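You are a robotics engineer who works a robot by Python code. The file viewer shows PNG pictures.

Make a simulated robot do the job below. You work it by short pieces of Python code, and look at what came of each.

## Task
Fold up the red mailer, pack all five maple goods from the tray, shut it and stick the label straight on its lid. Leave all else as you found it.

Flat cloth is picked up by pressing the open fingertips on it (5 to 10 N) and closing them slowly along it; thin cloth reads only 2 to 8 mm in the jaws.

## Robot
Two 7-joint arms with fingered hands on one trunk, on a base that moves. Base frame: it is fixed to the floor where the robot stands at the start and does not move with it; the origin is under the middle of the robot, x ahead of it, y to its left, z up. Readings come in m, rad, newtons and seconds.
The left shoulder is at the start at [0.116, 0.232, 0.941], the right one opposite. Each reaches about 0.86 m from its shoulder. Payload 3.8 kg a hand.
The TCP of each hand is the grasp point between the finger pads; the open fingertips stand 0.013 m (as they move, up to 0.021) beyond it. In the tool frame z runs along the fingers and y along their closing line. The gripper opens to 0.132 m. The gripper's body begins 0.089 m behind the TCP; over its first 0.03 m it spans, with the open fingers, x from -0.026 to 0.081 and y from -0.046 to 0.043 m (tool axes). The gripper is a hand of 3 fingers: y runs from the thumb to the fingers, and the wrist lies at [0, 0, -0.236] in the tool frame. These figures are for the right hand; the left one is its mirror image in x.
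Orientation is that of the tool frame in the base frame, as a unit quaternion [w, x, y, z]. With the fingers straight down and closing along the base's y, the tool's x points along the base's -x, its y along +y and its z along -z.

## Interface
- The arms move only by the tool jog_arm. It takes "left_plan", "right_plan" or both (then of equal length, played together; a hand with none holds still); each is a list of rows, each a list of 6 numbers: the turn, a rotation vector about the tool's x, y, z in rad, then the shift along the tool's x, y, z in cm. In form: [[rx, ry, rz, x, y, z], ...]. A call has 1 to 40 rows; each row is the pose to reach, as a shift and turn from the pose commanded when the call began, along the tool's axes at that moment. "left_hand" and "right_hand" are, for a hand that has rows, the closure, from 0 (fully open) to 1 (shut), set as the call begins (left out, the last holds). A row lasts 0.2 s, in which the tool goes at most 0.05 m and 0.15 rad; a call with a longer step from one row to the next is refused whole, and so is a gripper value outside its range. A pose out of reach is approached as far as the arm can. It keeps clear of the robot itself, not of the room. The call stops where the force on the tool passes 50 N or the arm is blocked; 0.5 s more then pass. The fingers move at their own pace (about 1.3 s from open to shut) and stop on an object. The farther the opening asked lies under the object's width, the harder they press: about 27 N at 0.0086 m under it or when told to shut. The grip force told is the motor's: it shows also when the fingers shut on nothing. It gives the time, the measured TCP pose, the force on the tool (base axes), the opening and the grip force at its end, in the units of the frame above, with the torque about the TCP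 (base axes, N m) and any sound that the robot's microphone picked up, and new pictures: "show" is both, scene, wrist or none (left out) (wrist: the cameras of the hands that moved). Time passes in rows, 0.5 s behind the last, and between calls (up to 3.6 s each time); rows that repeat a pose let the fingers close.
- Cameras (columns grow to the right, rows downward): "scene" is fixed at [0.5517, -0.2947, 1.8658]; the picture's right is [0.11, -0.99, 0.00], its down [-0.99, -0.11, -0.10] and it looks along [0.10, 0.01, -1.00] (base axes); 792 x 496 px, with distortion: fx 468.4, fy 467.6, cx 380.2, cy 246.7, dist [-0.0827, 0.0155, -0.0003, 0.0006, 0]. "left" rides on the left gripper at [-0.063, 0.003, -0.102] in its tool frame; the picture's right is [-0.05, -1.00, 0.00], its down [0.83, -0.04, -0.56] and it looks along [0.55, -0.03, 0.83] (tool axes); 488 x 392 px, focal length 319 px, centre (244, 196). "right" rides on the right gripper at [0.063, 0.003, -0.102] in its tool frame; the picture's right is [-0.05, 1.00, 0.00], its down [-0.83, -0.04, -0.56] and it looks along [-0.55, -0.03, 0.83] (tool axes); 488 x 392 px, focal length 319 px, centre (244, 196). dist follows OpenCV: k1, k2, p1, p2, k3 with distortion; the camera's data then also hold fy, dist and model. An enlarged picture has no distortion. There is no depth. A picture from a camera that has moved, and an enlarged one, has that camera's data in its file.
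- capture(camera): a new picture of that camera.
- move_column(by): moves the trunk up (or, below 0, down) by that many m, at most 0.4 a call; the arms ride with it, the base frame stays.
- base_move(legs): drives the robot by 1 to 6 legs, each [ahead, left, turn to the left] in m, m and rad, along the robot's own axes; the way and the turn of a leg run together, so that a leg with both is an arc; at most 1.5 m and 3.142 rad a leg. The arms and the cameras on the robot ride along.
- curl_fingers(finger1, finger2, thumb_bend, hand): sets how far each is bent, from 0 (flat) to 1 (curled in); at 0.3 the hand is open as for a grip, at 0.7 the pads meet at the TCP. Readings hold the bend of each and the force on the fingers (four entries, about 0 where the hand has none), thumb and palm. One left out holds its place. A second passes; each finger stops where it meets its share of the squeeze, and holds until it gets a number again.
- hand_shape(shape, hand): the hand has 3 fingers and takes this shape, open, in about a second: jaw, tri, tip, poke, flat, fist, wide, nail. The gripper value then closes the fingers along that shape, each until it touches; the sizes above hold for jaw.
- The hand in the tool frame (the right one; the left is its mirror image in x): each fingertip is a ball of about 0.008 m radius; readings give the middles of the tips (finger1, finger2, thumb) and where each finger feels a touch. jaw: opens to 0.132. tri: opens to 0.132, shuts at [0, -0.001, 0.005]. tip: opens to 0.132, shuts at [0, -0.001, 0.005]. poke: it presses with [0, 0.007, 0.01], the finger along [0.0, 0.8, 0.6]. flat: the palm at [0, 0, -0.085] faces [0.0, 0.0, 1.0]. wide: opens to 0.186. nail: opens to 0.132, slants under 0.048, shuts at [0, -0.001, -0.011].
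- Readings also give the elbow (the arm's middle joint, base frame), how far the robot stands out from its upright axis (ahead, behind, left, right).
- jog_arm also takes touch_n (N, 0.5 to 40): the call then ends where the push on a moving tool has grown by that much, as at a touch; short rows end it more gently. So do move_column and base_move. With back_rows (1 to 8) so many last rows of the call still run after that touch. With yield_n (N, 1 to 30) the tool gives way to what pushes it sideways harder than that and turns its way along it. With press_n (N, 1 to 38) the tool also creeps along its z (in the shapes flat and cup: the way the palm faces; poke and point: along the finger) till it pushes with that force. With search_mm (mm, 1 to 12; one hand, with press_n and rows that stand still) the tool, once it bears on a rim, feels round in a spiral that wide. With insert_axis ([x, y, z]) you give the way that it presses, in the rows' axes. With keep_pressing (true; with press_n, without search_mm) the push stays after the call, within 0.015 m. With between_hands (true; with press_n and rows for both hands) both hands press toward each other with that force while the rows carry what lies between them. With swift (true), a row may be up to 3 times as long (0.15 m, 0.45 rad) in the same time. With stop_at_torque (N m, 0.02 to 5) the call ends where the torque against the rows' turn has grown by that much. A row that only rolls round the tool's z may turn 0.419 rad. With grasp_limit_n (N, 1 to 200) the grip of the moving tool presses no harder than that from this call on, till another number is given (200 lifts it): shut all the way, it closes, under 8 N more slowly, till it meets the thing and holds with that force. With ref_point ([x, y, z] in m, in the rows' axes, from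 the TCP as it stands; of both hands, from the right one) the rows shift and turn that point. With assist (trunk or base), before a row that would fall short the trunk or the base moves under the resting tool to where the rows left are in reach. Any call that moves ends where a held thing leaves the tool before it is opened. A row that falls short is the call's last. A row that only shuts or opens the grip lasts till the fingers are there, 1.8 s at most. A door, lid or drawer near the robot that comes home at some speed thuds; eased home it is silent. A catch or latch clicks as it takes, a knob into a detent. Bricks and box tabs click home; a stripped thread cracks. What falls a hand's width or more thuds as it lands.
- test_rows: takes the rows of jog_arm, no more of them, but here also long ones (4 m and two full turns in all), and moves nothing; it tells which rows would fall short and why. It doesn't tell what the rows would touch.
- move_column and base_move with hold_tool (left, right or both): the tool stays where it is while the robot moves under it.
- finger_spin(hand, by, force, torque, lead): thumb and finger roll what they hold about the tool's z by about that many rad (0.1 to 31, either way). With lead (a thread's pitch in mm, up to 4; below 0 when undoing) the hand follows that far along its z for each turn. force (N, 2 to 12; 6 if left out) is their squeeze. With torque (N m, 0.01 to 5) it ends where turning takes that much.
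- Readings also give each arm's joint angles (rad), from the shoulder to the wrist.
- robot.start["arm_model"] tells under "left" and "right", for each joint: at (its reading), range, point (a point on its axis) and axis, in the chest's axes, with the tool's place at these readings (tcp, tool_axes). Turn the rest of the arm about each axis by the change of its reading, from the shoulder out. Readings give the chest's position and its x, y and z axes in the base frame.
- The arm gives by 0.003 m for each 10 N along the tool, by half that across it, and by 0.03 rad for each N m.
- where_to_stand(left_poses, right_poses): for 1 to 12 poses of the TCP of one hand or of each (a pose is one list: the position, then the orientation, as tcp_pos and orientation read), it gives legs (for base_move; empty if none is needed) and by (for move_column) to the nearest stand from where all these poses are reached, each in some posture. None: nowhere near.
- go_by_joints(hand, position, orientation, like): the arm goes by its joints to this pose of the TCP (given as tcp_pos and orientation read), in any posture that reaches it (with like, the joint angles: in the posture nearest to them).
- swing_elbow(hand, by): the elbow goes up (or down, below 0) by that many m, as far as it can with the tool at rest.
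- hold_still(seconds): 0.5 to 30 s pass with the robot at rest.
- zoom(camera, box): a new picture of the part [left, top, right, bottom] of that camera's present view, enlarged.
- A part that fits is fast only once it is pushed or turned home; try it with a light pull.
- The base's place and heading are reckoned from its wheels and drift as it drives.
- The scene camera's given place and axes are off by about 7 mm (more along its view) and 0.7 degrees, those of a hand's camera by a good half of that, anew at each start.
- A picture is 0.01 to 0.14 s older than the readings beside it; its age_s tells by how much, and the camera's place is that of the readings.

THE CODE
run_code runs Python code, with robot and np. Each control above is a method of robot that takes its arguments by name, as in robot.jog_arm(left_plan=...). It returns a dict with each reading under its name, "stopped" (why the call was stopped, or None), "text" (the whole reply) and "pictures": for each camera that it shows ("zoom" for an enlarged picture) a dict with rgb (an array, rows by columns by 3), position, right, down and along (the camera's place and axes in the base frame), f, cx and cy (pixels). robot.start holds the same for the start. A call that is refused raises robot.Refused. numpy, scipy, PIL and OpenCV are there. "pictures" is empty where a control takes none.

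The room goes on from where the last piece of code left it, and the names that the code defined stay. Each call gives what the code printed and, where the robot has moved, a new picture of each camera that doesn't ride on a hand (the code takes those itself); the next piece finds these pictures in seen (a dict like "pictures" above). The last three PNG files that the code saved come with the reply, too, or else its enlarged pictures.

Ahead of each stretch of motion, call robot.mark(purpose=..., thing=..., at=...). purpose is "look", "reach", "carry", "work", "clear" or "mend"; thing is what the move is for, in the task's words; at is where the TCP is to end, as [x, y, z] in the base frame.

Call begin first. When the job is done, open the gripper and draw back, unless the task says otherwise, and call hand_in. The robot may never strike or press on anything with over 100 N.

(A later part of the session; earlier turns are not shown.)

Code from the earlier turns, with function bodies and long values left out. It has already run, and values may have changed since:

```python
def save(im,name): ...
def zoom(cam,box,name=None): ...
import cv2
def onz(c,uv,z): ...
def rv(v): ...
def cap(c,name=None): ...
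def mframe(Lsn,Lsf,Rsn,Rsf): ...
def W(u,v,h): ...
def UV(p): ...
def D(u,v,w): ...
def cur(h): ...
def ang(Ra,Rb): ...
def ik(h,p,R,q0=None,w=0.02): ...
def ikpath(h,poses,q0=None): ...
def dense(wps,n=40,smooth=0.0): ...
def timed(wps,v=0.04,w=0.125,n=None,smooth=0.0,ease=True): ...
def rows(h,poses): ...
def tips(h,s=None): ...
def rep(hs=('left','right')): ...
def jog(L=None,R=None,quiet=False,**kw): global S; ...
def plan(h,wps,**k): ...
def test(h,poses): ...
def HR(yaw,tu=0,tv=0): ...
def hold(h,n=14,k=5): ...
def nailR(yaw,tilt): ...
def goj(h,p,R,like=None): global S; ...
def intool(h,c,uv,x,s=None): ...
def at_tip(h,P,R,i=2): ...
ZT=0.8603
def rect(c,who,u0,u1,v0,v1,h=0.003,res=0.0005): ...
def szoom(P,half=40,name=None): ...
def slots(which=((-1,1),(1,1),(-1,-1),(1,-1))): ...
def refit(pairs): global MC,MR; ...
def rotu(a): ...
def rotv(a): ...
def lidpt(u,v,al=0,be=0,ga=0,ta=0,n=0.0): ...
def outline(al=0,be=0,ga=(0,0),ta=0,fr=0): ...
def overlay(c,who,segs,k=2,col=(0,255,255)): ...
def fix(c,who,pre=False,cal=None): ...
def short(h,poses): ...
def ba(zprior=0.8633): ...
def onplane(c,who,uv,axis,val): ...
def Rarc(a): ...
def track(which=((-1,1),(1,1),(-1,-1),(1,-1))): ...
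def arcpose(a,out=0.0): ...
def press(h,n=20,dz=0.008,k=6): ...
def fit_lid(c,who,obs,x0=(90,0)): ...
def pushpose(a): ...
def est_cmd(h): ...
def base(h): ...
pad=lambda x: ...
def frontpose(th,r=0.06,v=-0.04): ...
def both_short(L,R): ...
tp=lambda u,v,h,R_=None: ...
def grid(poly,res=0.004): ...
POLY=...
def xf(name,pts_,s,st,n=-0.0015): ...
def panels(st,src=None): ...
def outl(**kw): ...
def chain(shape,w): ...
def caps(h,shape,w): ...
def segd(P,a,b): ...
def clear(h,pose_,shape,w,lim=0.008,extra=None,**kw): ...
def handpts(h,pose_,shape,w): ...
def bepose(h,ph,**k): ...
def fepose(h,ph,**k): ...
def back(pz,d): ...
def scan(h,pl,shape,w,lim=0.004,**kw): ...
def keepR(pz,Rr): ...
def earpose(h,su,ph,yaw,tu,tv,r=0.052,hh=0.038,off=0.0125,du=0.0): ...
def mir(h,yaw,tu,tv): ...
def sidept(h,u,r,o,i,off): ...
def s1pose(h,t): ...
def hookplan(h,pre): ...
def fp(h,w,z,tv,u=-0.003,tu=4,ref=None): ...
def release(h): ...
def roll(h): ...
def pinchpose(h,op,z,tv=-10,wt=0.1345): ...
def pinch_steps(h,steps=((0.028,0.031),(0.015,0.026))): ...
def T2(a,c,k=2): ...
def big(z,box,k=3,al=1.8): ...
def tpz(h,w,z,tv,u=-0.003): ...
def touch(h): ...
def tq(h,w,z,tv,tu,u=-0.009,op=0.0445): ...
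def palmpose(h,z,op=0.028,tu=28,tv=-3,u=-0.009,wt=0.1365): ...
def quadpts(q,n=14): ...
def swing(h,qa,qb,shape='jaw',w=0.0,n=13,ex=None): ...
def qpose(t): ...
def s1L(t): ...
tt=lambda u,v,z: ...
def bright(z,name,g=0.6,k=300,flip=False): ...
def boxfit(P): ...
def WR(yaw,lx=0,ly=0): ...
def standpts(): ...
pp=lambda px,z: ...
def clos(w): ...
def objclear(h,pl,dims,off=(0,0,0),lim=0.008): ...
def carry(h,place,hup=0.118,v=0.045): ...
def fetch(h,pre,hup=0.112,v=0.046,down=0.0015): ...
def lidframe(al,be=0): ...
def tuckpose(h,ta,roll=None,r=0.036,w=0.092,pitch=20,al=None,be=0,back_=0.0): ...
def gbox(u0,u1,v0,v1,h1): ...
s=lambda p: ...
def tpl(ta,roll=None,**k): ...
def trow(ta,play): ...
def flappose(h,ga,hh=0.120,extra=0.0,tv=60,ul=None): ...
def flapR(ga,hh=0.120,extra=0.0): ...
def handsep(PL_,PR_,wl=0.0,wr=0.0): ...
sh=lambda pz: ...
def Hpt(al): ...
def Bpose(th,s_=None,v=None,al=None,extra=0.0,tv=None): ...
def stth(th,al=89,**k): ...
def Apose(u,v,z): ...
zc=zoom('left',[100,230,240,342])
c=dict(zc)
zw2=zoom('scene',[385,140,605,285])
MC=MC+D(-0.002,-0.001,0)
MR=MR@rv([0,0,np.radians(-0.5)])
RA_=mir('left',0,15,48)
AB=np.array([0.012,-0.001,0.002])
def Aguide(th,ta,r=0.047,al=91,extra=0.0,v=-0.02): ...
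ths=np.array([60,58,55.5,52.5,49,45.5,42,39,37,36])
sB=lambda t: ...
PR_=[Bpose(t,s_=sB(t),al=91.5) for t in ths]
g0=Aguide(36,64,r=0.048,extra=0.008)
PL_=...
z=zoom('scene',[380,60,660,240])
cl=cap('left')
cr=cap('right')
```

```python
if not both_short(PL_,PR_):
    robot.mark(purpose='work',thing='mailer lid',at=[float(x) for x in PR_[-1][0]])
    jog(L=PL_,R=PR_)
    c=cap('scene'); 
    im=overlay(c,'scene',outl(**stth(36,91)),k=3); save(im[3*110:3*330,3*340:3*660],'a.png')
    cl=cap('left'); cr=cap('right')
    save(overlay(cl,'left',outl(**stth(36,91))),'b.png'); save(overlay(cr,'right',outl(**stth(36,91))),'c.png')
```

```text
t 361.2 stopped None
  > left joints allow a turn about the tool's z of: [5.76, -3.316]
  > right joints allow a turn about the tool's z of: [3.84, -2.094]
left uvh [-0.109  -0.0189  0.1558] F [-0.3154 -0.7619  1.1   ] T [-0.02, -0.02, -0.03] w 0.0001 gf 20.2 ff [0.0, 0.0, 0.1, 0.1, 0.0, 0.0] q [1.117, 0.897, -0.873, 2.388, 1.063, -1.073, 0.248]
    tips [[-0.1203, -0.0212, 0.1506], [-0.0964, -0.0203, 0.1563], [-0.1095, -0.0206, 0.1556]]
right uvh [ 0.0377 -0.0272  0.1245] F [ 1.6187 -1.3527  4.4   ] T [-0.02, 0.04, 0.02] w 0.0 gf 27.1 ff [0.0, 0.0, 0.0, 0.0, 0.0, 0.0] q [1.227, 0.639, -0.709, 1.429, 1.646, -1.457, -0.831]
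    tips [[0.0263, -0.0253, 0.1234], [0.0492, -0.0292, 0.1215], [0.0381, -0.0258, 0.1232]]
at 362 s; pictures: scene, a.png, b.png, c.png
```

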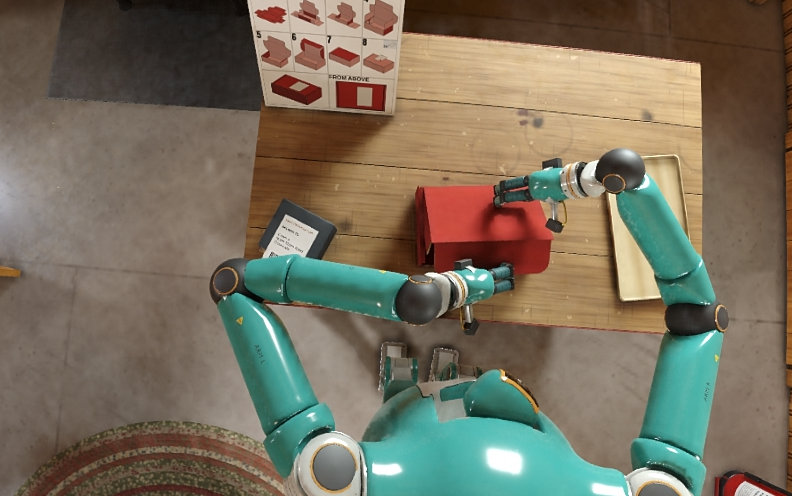

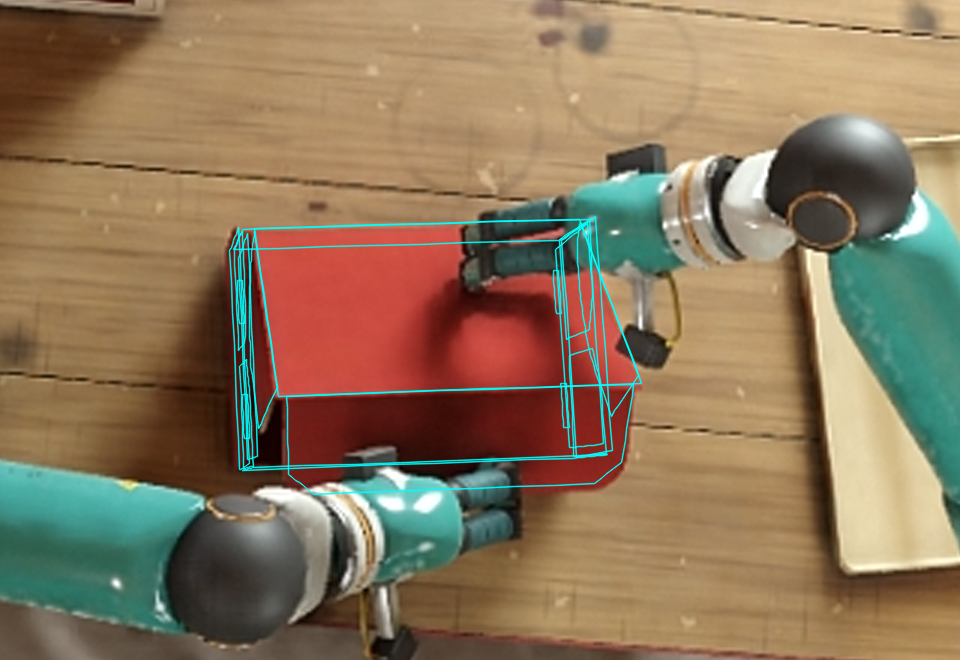

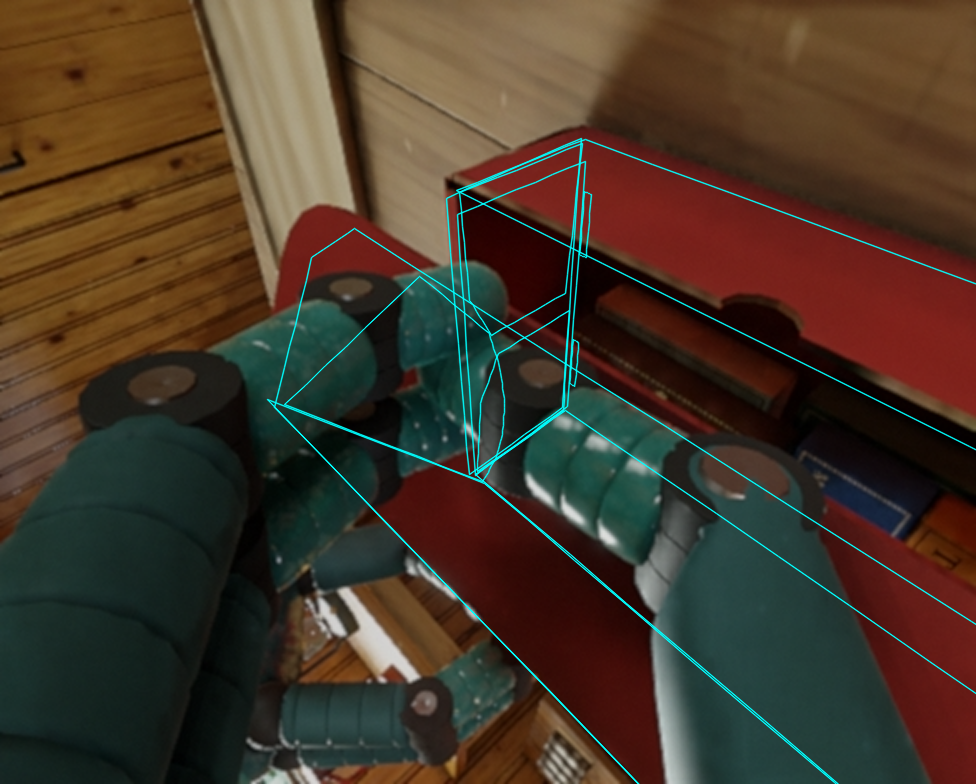

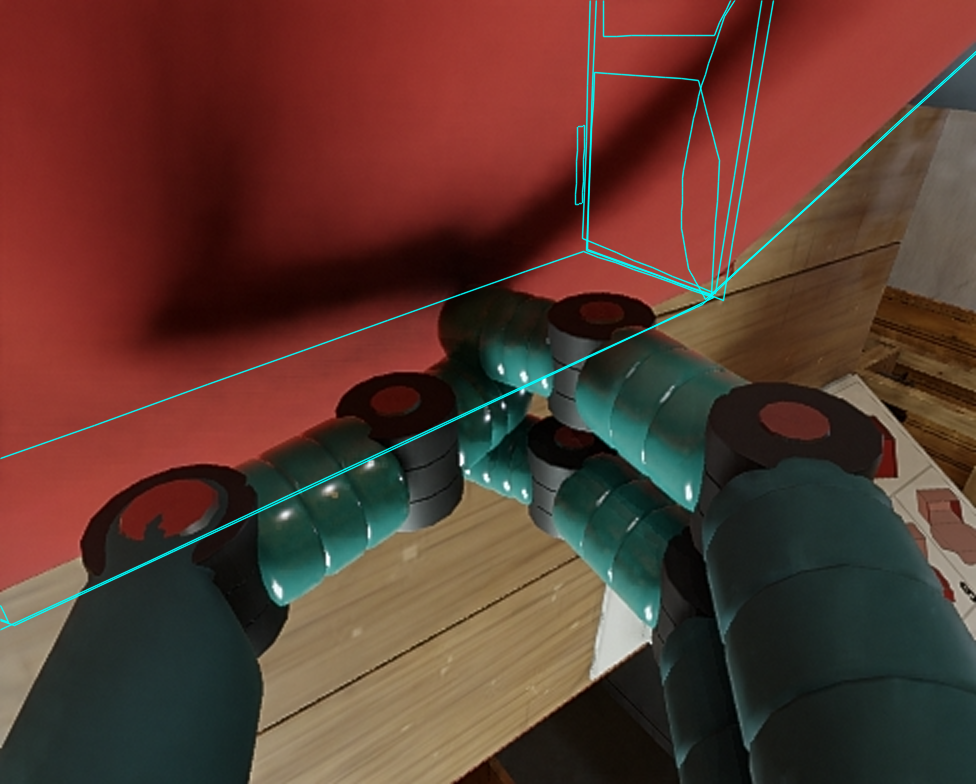

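```python
seq=[(36,70,.048),(35.5,77,.048),(35,84,.048),(34,92,.0475),(33,98,.047),(31.5,102,.046),(30,104,.0455),(29,104,.045)]
PL_=[Aguide(th,ta,r) for th,ta,r in seq]
PR_=[Bpose(th,s_=0.055,al=90,v=-0.027) for th,ta,r in seq]
print(UV(base('right')[0]),UV(base('left')[0]))
for a,b in zip(PL_,PR_): print(UV(a[0]).round(4),UV(b[0]).round(4))
print(handsep(PL_,PR_))
for (th,ta,r),a in zip(seq,PL_): print(clear('left',a,'jaw',0.0,lim=0.006,ta=ta,**stth(th,91)))
print(both_short(PL_,PR_))
```

```text
[ 0.0386 -0.0282  0.1255] [-0.1097 -0.0201  0.1591]
[-0.1043 -0.0201  0.1471] [ 0.0445 -0.0274  0.1225]
[-0.1023 -0.0201  0.1403] [ 0.0441 -0.0274  0.1222]
[-0.0995 -0.0201  0.1338] [ 0.0436 -0.0274  0.1218]
[-0.0957 -0.0201  0.1262] [ 0.0427 -0.0274  0.121 ]
[-0.0924 -0.0201  0.1206] [ 0.0419 -0.0274  0.1202]
[-0.0905 -0.0201  0.1155] [ 0.0406 -0.0274  0.119 ]
[-0.0899 -0.0201  0.111 ] [ 0.0393 -0.0274  0.1178]
[-0.0904 -0.0201  0.1088] [ 0.0385 -0.0274  0.1169]
[0.081, 0.082, 0.08, 0.079, 0.078, 0.077, 0.076, 0.077]
{'tuck': (-0.0013, 'thd')}
{'tuck': (0.0005, 'thd')}
{'tuck': (0.0019, 'f2d')}
{'tuck': (0.0014, 'f2d')}
{'tuck': (0.0011, 'f2d')}
{'tuck': (0.0009, 'f2d')}
{'tuck': (0.0007, 'f2d')}
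{'tuck': (0.0007, 'f2d')}
False
at 364 s; pictures: scene
```

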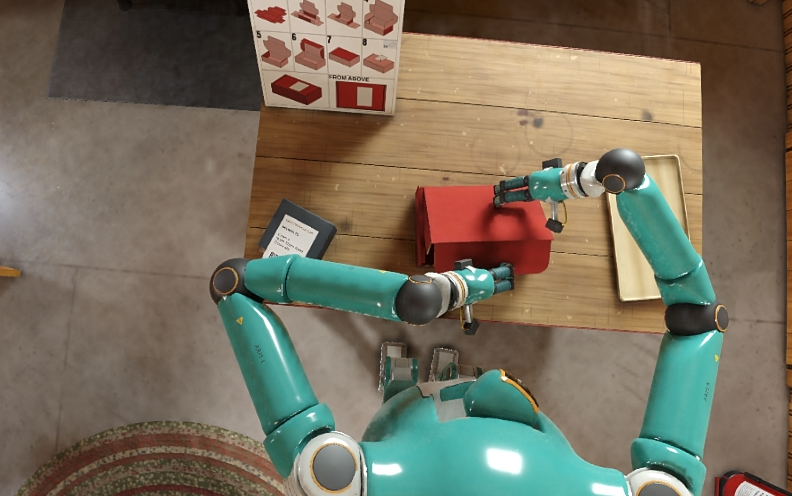

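```python
print(UV(Bpose(36,s_=0.06,al=91,v=-0.0278)[0]))
PR_=[Bpose(th,s_=0.06,al=91,v=-0.0278) for th,ta,r in seq]
if not both_short(PL_,PR_):
    robot.mark(purpose='work',thing='mailer tuck flap',at=[float(x) for x in PL_[-1][0]])
    jog(L=PL_,R=PR_)
    c=cap('scene'); st=dict(ta=104,**stth(29,91))
    im=overlay(c,'scene',outl(**st),k=3); save(im[3*110:3*330,3*340:3*660],'a.png')
    cl=cap('left'); cr=cap('right')
    save(overlay(cl,'left',outl(**st)),'b.png'); bright(cl,'c.png')
```

```text
[ 0.0392 -0.0282  0.1255]
t 368.5 stopped None
  > left joints allow a turn about the tool's z of: [5.585, -3.665]
  > right joints allow a turn about the tool's z of: [3.84, -2.094]
left uvh [-0.0915 -0.019   0.1064] F [-2.4915 -0.4385  1.    ] T [-0.02, 0.0, -0.03] w 0.0001 gf 10.5 ff [0.0, 0.0, 0.0, 0.1, 0.0, 0.0] q [1.019, 0.885, -0.941, 2.304, 0.977, -0.977, 0.147]
    tips [[-0.1022, -0.025, 0.1029], [-0.0793, -0.0228, 0.1084], [-0.0911, -0.0201, 0.1052]]
right uvh [ 0.0309 -0.0276  0.1177] F [0.8648 0.377  0.8   ] T [0.0, 0.01, -0.01] w 0.0 gf 4.5 ff [0.0, 0.0, 0.0, 0.1, 0.1, 0.0] q [1.218, 0.658, -0.735, 1.461, 1.649, -1.435, -0.817]
    tips [[0.0198, -0.0244, 0.1158], [0.0424, -0.0257, 0.1144], [0.0313, -0.0273, 0.1157]]
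at 369 s; pictures: scene, a.png, b.png, c.png
```

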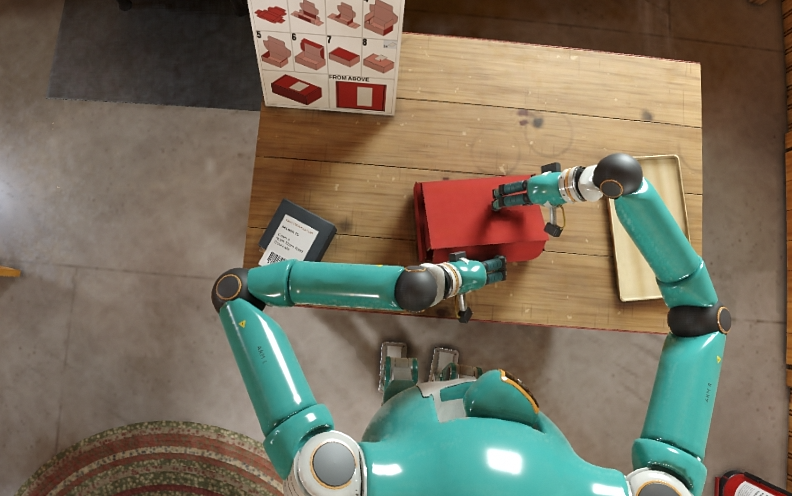

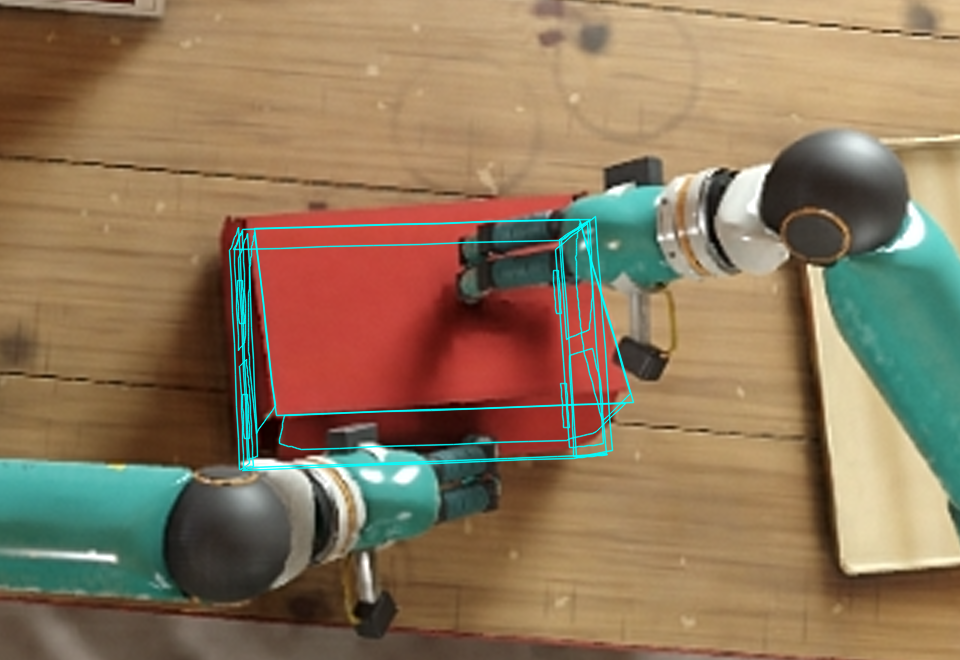

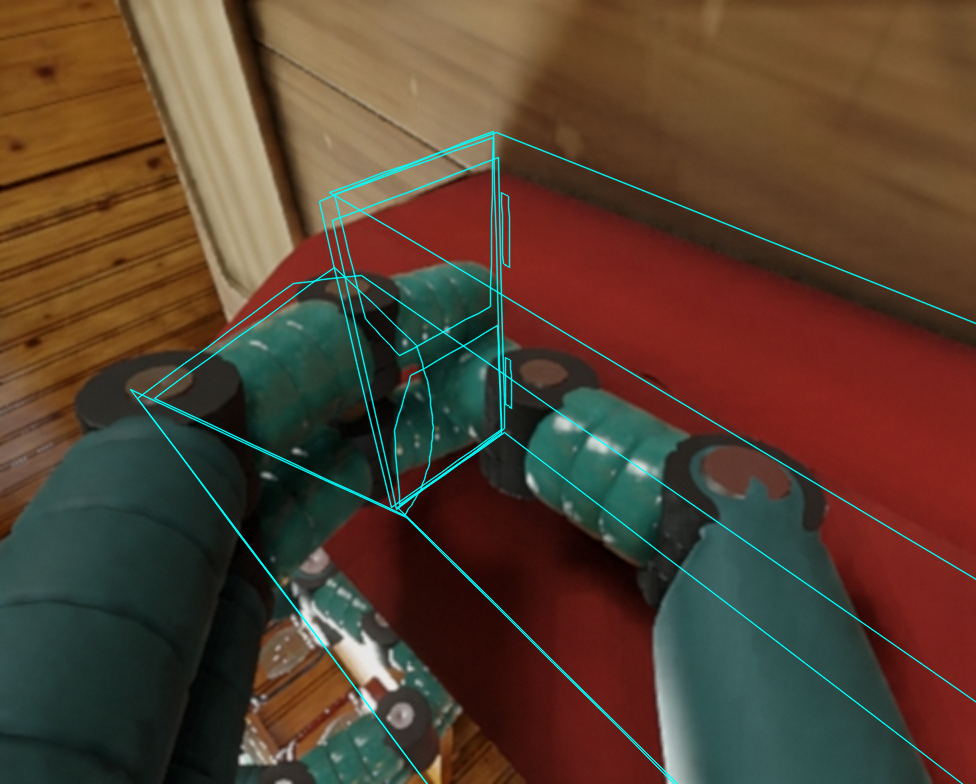

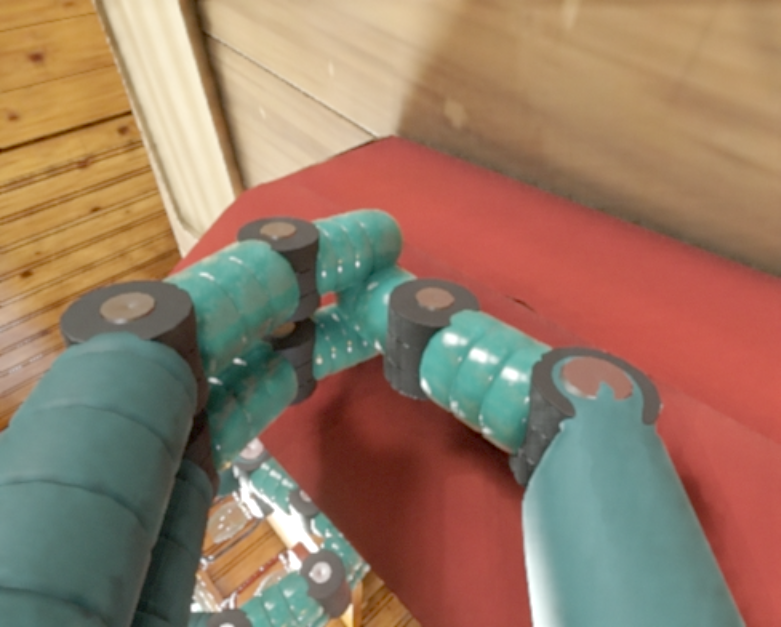

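```python
z1=zoom('scene',[405,160,565,280]); bright(z1,'a.png')
cl=cap('left'); cr=cap('right')
zl=zoom('left',[100,40,488,300]); bright(zl,'b.png'); bright(cr,'c.png')
```

```text
at 373 s; pictures: a.png, b.png, c.png
```

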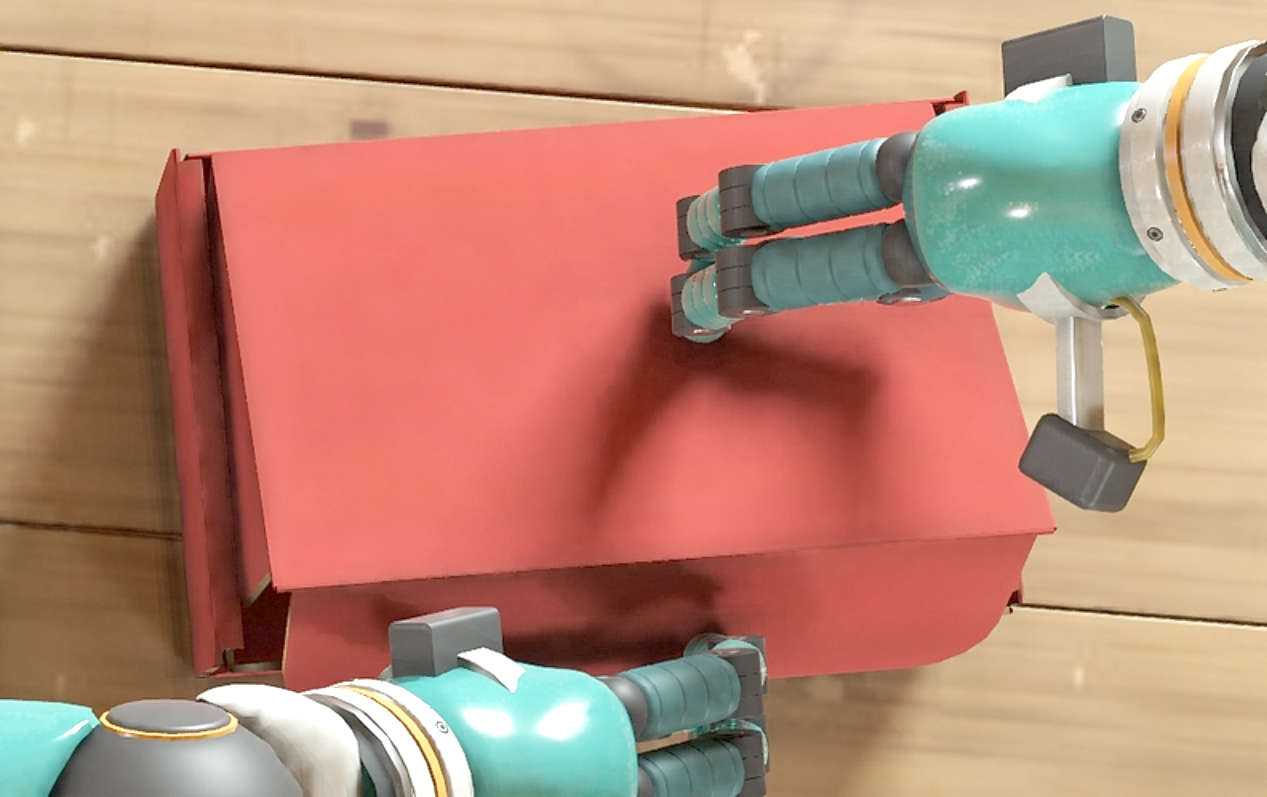

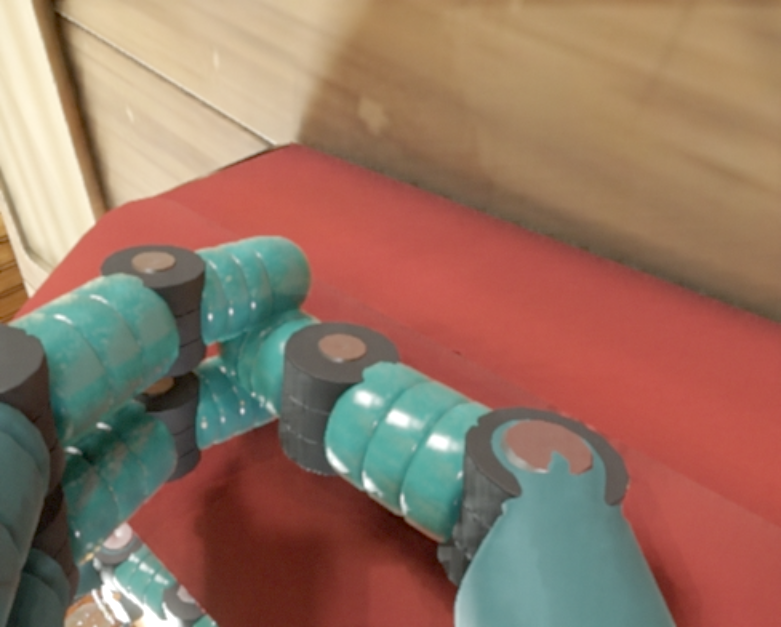

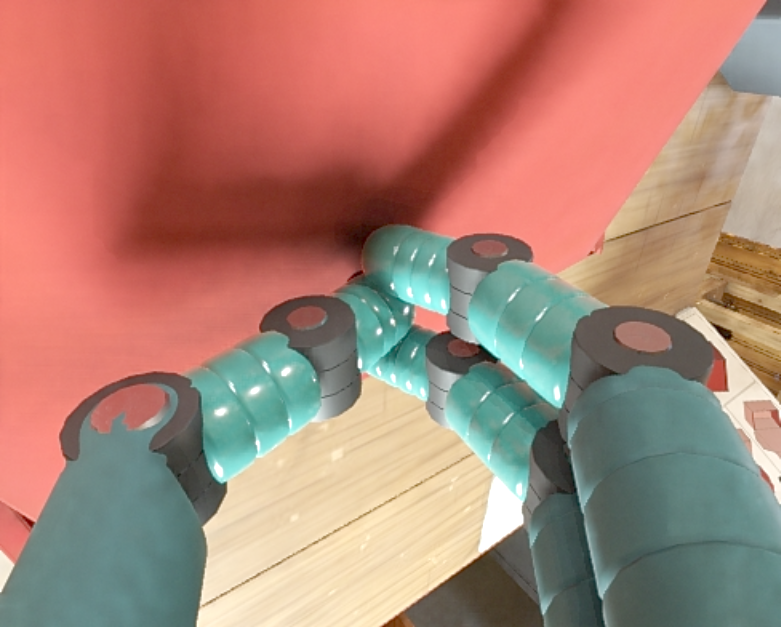

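```python
cz=fix(z1,'scene')
def P16(px,h): return UV(onz(cz,(np.array(px)+0.5)/1.6-0.5,ZT+h))
for nm,px,h in [('hingeL',(212,154),0.0755),('hingeR',(932,100),0.0755),('backL',(176,149),0.075),('backR',(966,91),0.075),('frontL',(215,672),0.075),('frontL0',(197,676),0.0),('frontR',(1022,602),0.075)]:
    print(nm,P16(px,h).round(4))
for h in (0.135,0.14,0.145,0.15):
    a=P16((275,591),h); b=P16((1055,531),h); print(h,a.round(4),b.round(4),np.linalg.norm(a-b).round(4))
for h in (0.075,0.08,0.085):
    print(h,P16((940,662),h).round(4),P16((780,678),h).round(4))
print(POLY['lid'],POLY['tuck'],POLY['front'])
```

```text
hingeL [0.0866 0.1169 0.0755]
hingeR [ 0.0961 -0.1088  0.0755]
backL [0.0887 0.128  0.075 ]
backR [ 0.0987 -0.1198  0.075 ]
frontL [-0.0749  0.123   0.075 ]
frontL0 [-0.0711  0.1218  0.    ]
frontR [-0.062 -0.126  0.075]
0.135 [-0.0561  0.1106  0.135 ] [-0.0465 -0.1152  0.135 ] 0.226
0.14 [-0.0565  0.1112  0.14  ] [-0.047  -0.1133  0.14  ] 0.2247
0.145 [-0.057   0.1117  0.145 ] [-0.0476 -0.1114  0.145 ] 0.2234
0.15 [-0.0574  0.1123  0.15  ] [-0.0481 -0.1096  0.15  ] 0.2221
0.075 [-0.0796 -0.0995  0.075 ] [-0.0828 -0.0501  0.075 ]
0.08 [-0.0799 -0.0978  0.08  ] [-0.083  -0.0487  0.08  ]
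0.085 [-0.0802 -0.0962  0.085 ] [-0.0833 -0.0473  0.085 ]
[(0.1531, -0.112), (0.3074, -0.112), (0.3074, 0.112), (0.1531, 0.112)] [(0.3076, -0.107), (0.36, -0.105), (0.3745, -0.089), (0.3745, 0.089), (0.36, 0.105), (0.3076, 0.107)] [(-0.0807, -0.1205), (-0.1515, -0.1205), (-0.1515, 0.1205), (-0.0807, 0.1205)]
at 373 s; pictures: none, as the robot has not moved
```

```python
refit([((0.0807,0.124),P16((176,149),0.075)[:2]),((0.0807,-0.124),P16((966,91),0.075)[:2]),((-0.0807,0.124),P16((215,672),0.075)[:2]),((-0.0807,-0.124),P16((1022,602),0.075)[:2])])
for nm,px,h in [('hingeL',(212,154),0.0755),('hingeR',(932,100),0.0755),('cL',(275,591),0.138),('cR',(1055,531),0.138),('tip',(940,662),0.079),('tip',(780,678),0.079)]:
    print(nm,P16(px,h).round(4))
rep()
st=dict(ta=86,**stth(24,91.5))
save(overlay(z1,'scene',outl(**st),k=1.6),'a.png'); save(overlay(cl,'left',outl(**st)),'b.png')
```

```text
shift [0.0126 0.0013] turn 2.438900425385269 res 0.0016043042749779995
MC [ 0.7365 -0.4847  0.864 ] yaw 10.892322060237747
hingeL [0.0788 0.1123 0.0755]
hingeR [ 0.0787 -0.1135  0.0755]
cL [-0.0643  0.1124  0.138 ]
cR [-0.0643 -0.1127  0.138 ]
tip [-0.0966 -0.0955  0.079 ]
tip [-0.0977 -0.0461  0.079 ]
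t 368.5 stopped None
  > left joints allow a turn about the tool's z of: [5.585, -3.665]
  > right joints allow a turn about the tool's z of: [3.84, -2.094]
left uvh [-0.1049 -0.0158  0.1064] F [-2.5079 -0.3321  1.    ] T [-0.02, 0.0, -0.03] w 0.0001 gf 10.5 ff [0.0, 0.0, 0.0, 0.1, 0.0, 0.0] q [1.019, 0.885, -0.941, 2.304, 0.977, -0.977, 0.147]
    tips [[-0.1159, -0.0214, 0.1029], [-0.0929, -0.0202, 0.1084], [-0.1045, -0.017, 0.1052]]
right uvh [ 0.017  -0.0296  0.1177] F [0.8801 0.3398 0.8   ] T [0.0, 0.01, -0.01] w 0.0 gf 4.5 ff [0.0, 0.0, 0.0, 0.1, 0.1, 0.0] q [1.218, 0.658, -0.735, 1.461, 1.649, -1.435, -0.817]
    tips [[0.0061, -0.026, 0.1158], [0.0286, -0.0282, 0.1144], [0.0174, -0.0294, 0.1157]]
at 373 s; pictures: a.png, b.png
```

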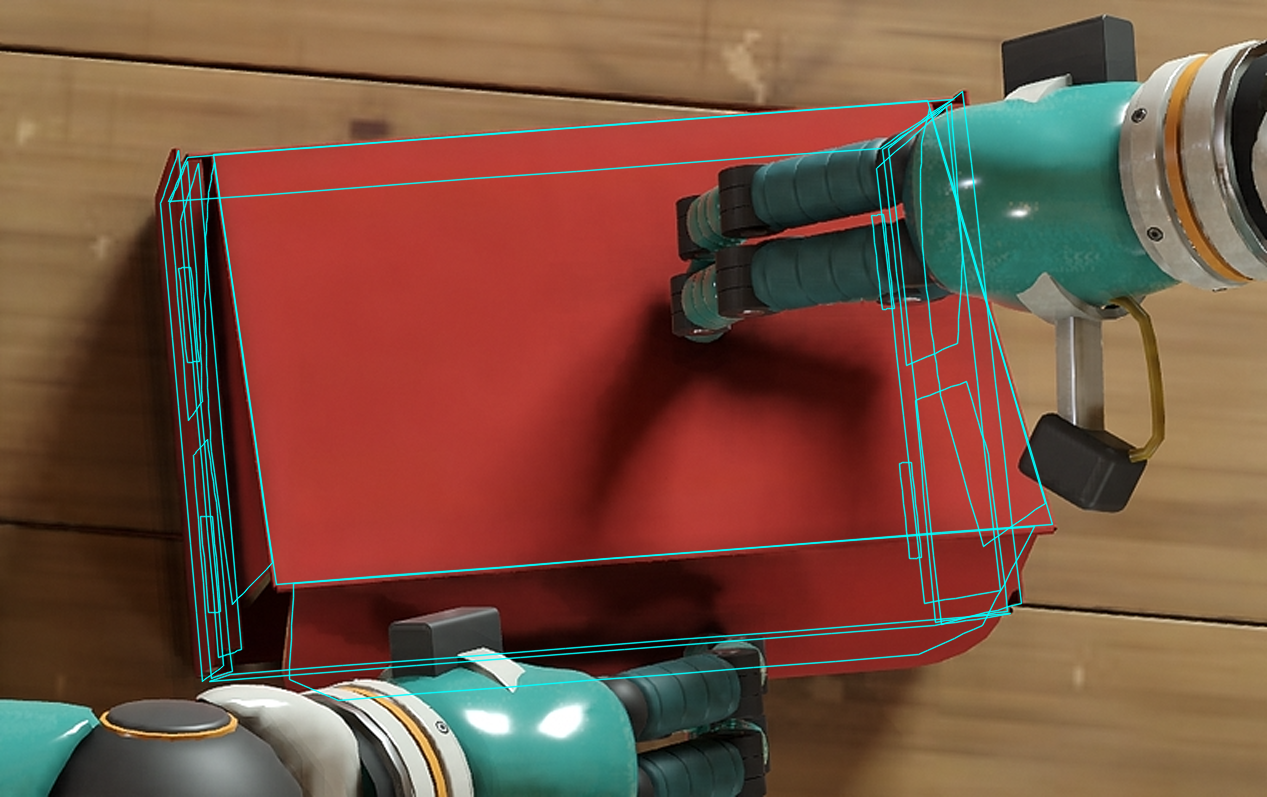

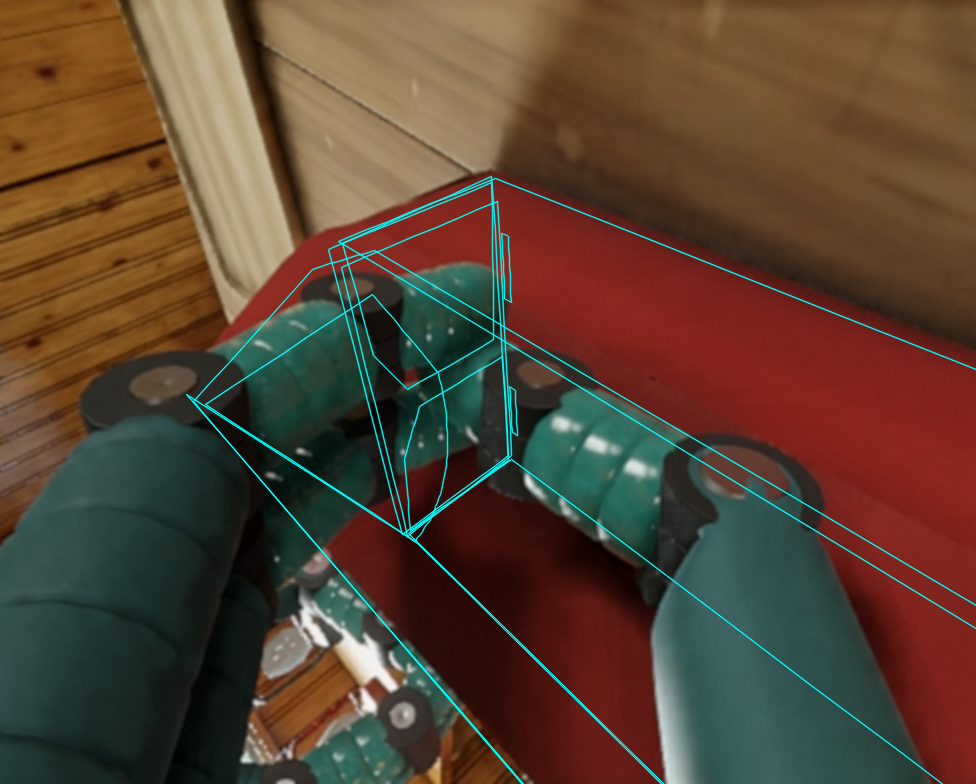

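```python
print('left cmd',UV(base('left')[0]).round(4))
for r in (0.040,0.042,0.044): print(r,UV(Aguide(23.5,85,r,al=91.5,v=-0.017)[0]).round(4))
Rb=lambda th,s_=0.03,ex=0.0: Bpose(th,s_=s_,al=91.5,v=-0.022,extra=ex)
p0,R0=base('right')
PR1=plan('right',[(p0+D(0.012,0.002,0.0),R0),Rb(29,ex=0.002),Rb(29)],v=0.016)
print([UV(p).round(4).tolist() for p,_ in PR1])
scan('right',PR1,'jaw',0.0,lim=0.003,ta=85,**stth(23.5,91.5))
print(clear('right',Rb(29),'jaw',0.0,lim=0.01,ta=85,**stth(29,91.5)))
seq=[(25,85,.042),(27,86,.042),(29,88,.042),(30,93,.0415),(30.5,98,.041),(30.5,102,.0405),(30,105,.040),(29.5,106,.040)]
AG=lambda th,ta,r,ex=-0.002: Aguide(th,ta,r,al=91.5,v=-0.017,extra=ex)
PL1=[AG(th,ta,r,ex=np.interp(ta,[85,105],[0,-0.002])) for th,ta,r in seq]
for (th,ta,r),a in zip(seq,PL1): print(UV(a[0]).round(4),clear('left',a,'jaw',0.0,lim=0.006,ta=ta,**stth(th,91.5)))
for th in (26,23,20,18): 
    a=AG(th,105,0.039); print(th,UV(a[0]).round(4),clear('left',a,'jaw',0.0,lim=0.008,ta=105,**stth(th,91.5)))
```

```text
left cmd [-0.1039 -0.0171  0.1088]
0.04 [-0.1041 -0.0166  0.106 ]
0.042 [-0.1051 -0.0166  0.1043]
0.044 [-0.106  -0.0166  0.1025]
[[0.0245, -0.0294, 0.1194], [0.0351, -0.0275, 0.1175], [0.0462, -0.0251, 0.1125], [0.0562, -0.023, 0.108], [0.0585, -0.0224, 0.1048]]
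 row 0 {'lid': (0.0005, 'thd')}
 row 2 {'lid': (0.003, 'thd')}
 row 3 {'lid': (0.0029, 'thd')}
 row 4 {'lid': (0.0008, 'thd')}
{'lid': (-0.0019, 'thd')}
[-0.1043 -0.0166  0.1087] {'tuck': (0.0016, 'f2d')}
[-0.1023 -0.0166  0.114 ] {'tuck': (0.0015, 'f2d')}
[-0.0996 -0.0166  0.1187] {'tuck': (0.0013, 'f2d')}
[-0.0954 -0.0166  0.1192] {'tuck': (0.0007, 'f2d')}
[-0.0914 -0.0166  0.1186] {'tuck': (0.0001, 'f2d')}
[-0.0884 -0.0166  0.1174] {'tuck': (-0.0006, 'f2d')}
[-0.0865 -0.0166  0.1154] {'tuck': (-0.0011, 'f2d')}
[-0.0862 -0.0166  0.1138] {'tuck': (-0.0012, 'f2d')}
26 [-0.0887 -0.0166  0.1057] {'tuck': (-0.0014, 'f2d')}
23 [-0.0902 -0.0166  0.0976] {'tuck': (-0.0016, 'f2d'), 'front': (0.0067, 'thd')}
20 [-0.0911 -0.0166  0.0894] {'tuck': (-0.0017, 'f2d'), 'front': (-0.0005, 'thd')}
18 [-0.0916 -0.0166  0.0839] {'front': (-0.004, 'thd'), 'tuck': (-0.0019, 'f2d'), 'lid': (0.0068, 'f2m')}
at 373 s; pictures: none, as the robot has not moved
```

```python
def Rb(th,u=0.049,v=-0.024,ex=0.0,Rr=None):
    Rr=mir('right',0,0,36) if Rr is None else Rr; h=0.12
    for _ in range(6):
        d=clear('right',(W(u,v,h),Rr),'jaw',0.0,lim=0.2,ta=100,**stth(th,91.5))['lid']; h-=(d[0]-ex)/np.cos(np.radians(th))
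    return (W(u,v,h),Rr)
for th in (32,29,26,23,20): print(th,UV(Rb(th)[0]).round(4),clear('right',Rb(th),'jaw',0.0,lim=0.01,ta=100,**stth(th,91.5)))
print('now',clear('right',cur('right'),'jaw',0.0,lim=0.01,ta=85,**stth(23.5,91.5)))
PR1=plan('right',[(p0+D(0.012,0.002,0.001),R0),Rb(29)],v=0.016)
print([UV(p).round(4).tolist() for p,_ in PR1])
up=np.array([0,0,0.002])
seq=[(24,85,.040),(25.5,85,.040),(27,86,.040),(29,88,.040),(30,93,.040),(30.5,98,.040),(30.5,102,.040),(30,105,.040),(29.5,106,.040)]
AG=lambda th,ta,r,ex=-0.002: (Aguide(th,ta,r,al=91.5,v=-0.017,extra=ex)[0]+up,RA_)
PL1=[base('left')]*(len(PR1)-3)+[AG(th,ta,r,ex=np.interp(ta,[85,105],[0,-0.002])) for th,ta,r in seq]
print([UV(p).round(4).tolist() for p,_ in PL1])
print(handsep(PL1,PR1))
if not both_short(PL1,PR1):
    robot.mark(purpose='work',thing='mailer tuck flap',at=[float(x) for x in PL1[-1][0]])
    jog(L=PL1,R=PR1,left_hand=1,right_hand=1)
    z1=zoom('scene',[405,160,565,280]); st=dict(ta=105,**stth(29.5,91.5))
    save(overlay(z1,'scene',outl(**st),k=1.6),'a.png'); bright(z1,'b.png'); cl=cap('left'); bright(cl,'c.png')
```

```text
32 [ 0.049  -0.024   0.1147] {'lid': (-0.0, 'f1d')}
29 [ 0.049  -0.024   0.1122] {'lid': (-0.0, 'thd')}
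26 [ 0.049  -0.024   0.1099] {'lid': (0.0, 'thd')}
23 [ 0.049  -0.024   0.1076] {'lid': (-0.0, 'thd')}
20 [ 0.049  -0.024   0.1056] {'lid': (-0.0, 'thd')}
now {'lid': (-0.0039, 'thd')}
[[0.0243, -0.0294, 0.1198], [0.0345, -0.0275, 0.1187], [0.0442, -0.0252, 0.1144], [0.049, -0.024, 0.1122]]
[[-0.1039, -0.0171, 0.1088], [-0.1038, -0.0166, 0.1095], [-0.1029, -0.0166, 0.1139], [-0.1013, -0.0166, 0.1178], [-0.0986, -0.0166, 0.1224], [-0.0947, -0.0166, 0.1226], [-0.091, -0.0166, 0.1216], [-0.0883, -0.0166, 0.1199], [-0.0865, -0.0166, 0.1174], [-0.0862, -0.0166, 0.1158]]
[0.077, 0.082, 0.085, 0.086, 0.083, 0.08, 0.078, 0.077, 0.076, 0.077]
t 377.3 stopped None
  > left joints allow a turn about the tool's z of: [5.585, -3.665]
  > right joints allow a turn about the tool's z of: [4.014, -1.92]
left uvh [-0.0897 -0.0154  0.115 ] F [-3.607  -0.2224  0.3   ] T [-0.01, 0.0, -0.03] w 0.0001 gf 10.2 ff [0.0, 0.0, 0.0, 0.0, 0.0, 0.0] q [1.045, 0.897, -0.927, 2.257, 1.045, -0.956, 0.096]
    tips [[-0.1007, -0.0209, 0.1115], [-0.0777, -0.0198, 0.117], [-0.0892, -0.0165, 0.1126]]
right uvh [ 0.0481 -0.0246  0.1111] F [ 1.4126 -0.0682  0.7   ] T [-0.01, 0.01, 0.01] w 0.0 gf 5.2 ff [0.0, 0.0, 0.0, 0.0, 0.1, 0.0] q [1.281, 0.569, -0.752, 1.25, 1.656, -1.463, -0.958]
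    tips [[0.0362, -0.0199, 0.1091], [0.0596, -0.0227, 0.1078], [0.0485, -0.0244, 0.1091]]
at 379 s; pictures: scene, a.png, b.png, c.png
```

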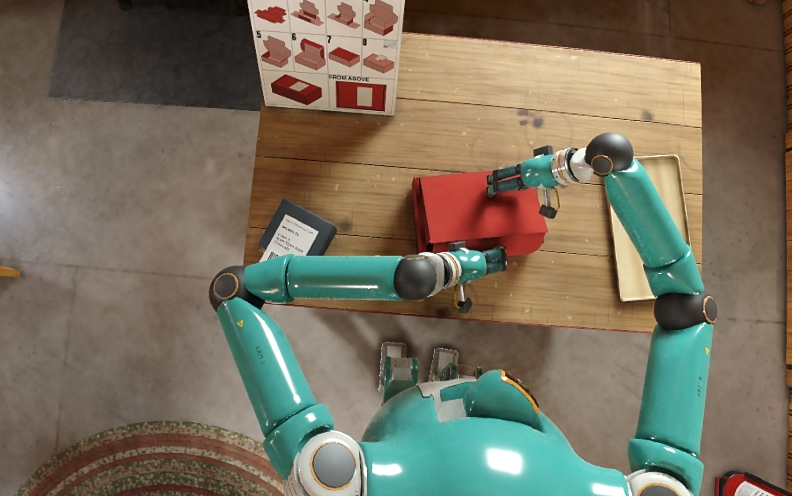

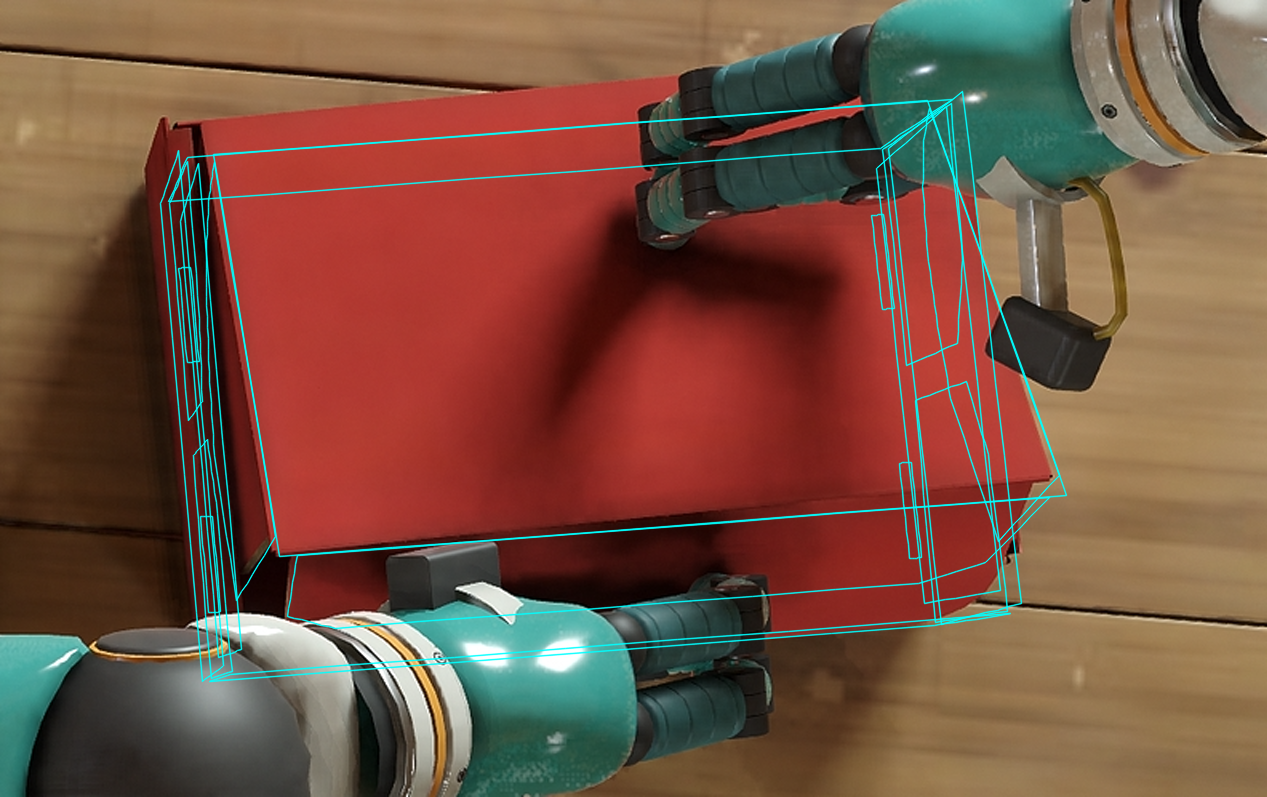

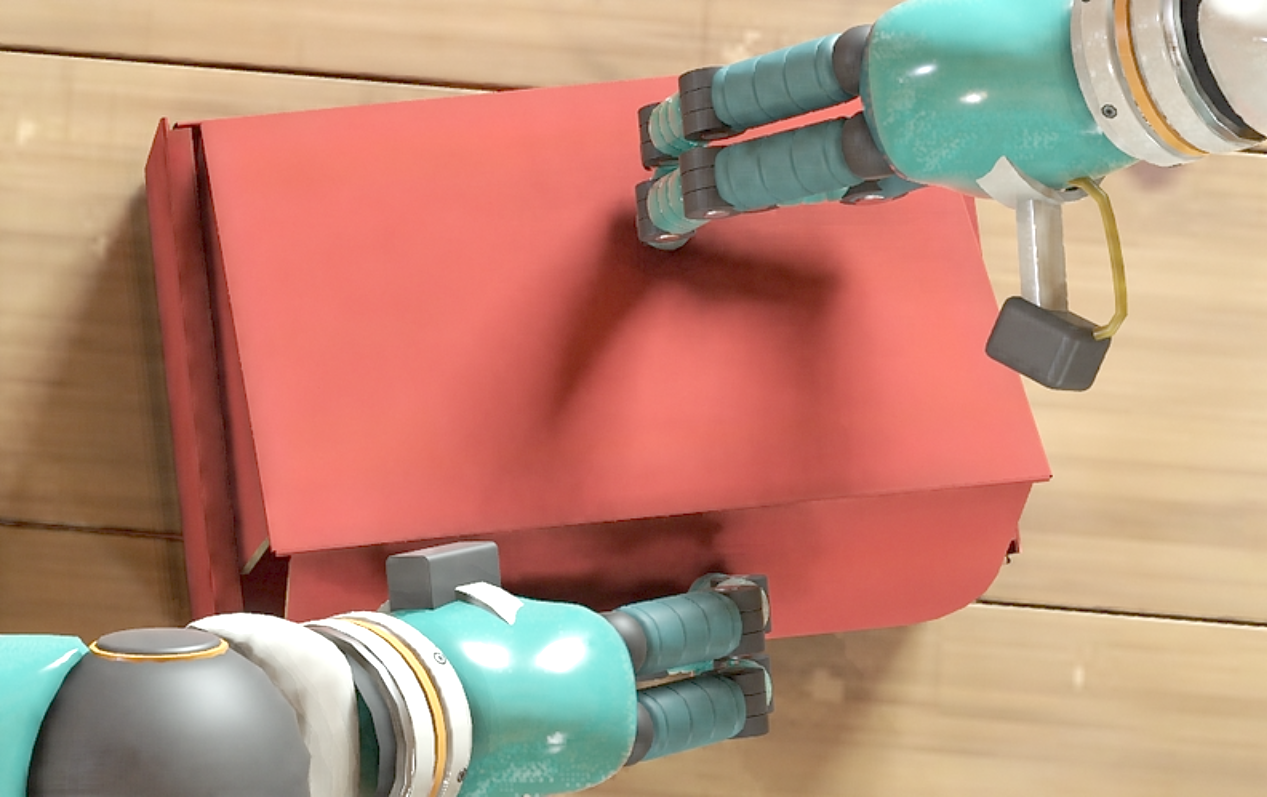

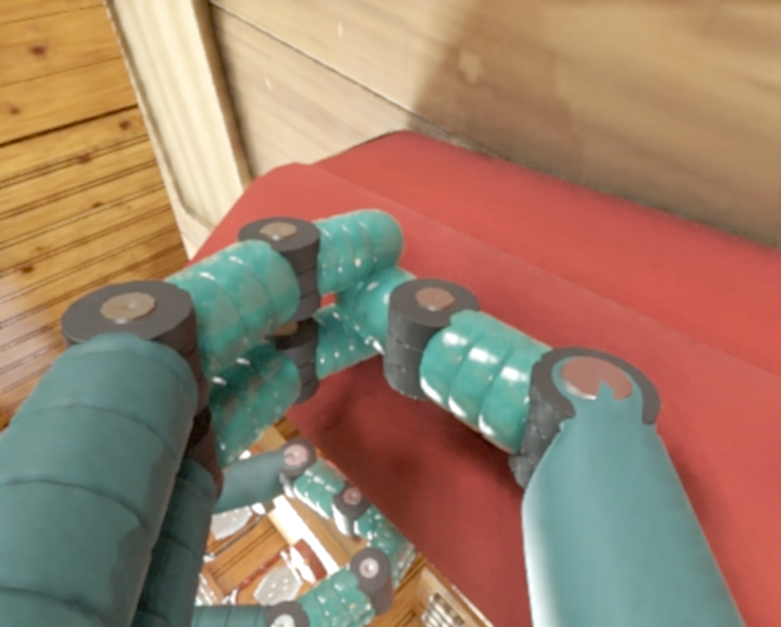

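```python
cz=fix(z1,'scene')
refit([((0.0807,0.124),P16((164,117),0.075)[:2]),((0.0788,0.1123),P16((202,123),0.0755)[:2]),((-0.0807,-0.124),P16((1018,551),0.075)[:2])])
print('hinge',P16((640,79),0.0755))
for h in (0.135,0.14,0.145):
    a=P16((273,556),h); b=P16((1052,477),h); print(h,a.round(4),b.round(4),np.linalg.norm(a-b).round(4))
print(P16((930,620),0.082),P16((775,637),0.082))
rep()
for th in (24,25,26): print(th,clear('right',cur('right'),'jaw',0.0,lim=0.01,ta=85,**stth(th,91.5)))
st=dict(ta=86,**stth(25,91.5))
save(overlay(z1,'scene',outl(**st),k=1.6),'a.png'); save(overlay(cl,'left',outl(**st)),'b.png')
```

```text
shift [0.0134 0.0007] turn 1.2658990424788619 res 0.0008100521376334241
MC [ 0.7495 -0.4815  0.864 ] yaw 12.158221102716608
hinge [ 0.0784 -0.0256  0.0755]
0.135 [-0.0648  0.1125  0.135 ] [-0.0643 -0.1141  0.135 ] 0.2266
0.14 [-0.0653  0.1131  0.14  ] [-0.0648 -0.1122  0.14  ] 0.2253
0.145 [-0.0657  0.1137  0.145 ] [-0.0653 -0.1103  0.145 ] 0.224
[-0.0992 -0.0914  0.082 ] [-0.0996 -0.0436  0.082 ]
t 377.3 stopped None
  > left joints allow a turn about the tool's z of: [5.585, -3.665]
  > right joints allow a turn about the tool's z of: [4.014, -1.92]
left uvh [-0.1034 -0.0138  0.115 ] F [-3.611  -0.1427  0.3   ] T [-0.01, 0.0, -0.03] w 0.0001 gf 10.2 ff [0.0, 0.0, 0.0, 0.0, 0.0, 0.0] q [1.045, 0.897, -0.927, 2.257, 1.045, -0.956, 0.096]
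    tips [[-0.1146, -0.0191, 0.1115], [-0.0916, -0.0185, 0.117], [-0.1029, -0.0149, 0.1126]]
right uvh [ 0.0342 -0.0261  0.1111] F [ 1.4107 -0.0993  0.7   ] T [-0.01, 0.01, 0.01] w 0.0 gf 5.2 ff [0.0, 0.0, 0.0, 0.0, 0.1, 0.0] q [1.281, 0.569, -0.752, 1.25, 1.656, -1.463, -0.958]
    tips [[0.0224, -0.0211, 0.1091], [0.0457, -0.0244, 0.1078], [0.0346, -0.0258, 0.1091]]
24 {'lid': (-0.0036, 'thd')}
25 {'lid': (-0.0045, 'thd')}
26 {'lid': (-0.0054, 'thd')}
at 379 s; pictures: a.png, b.png
```

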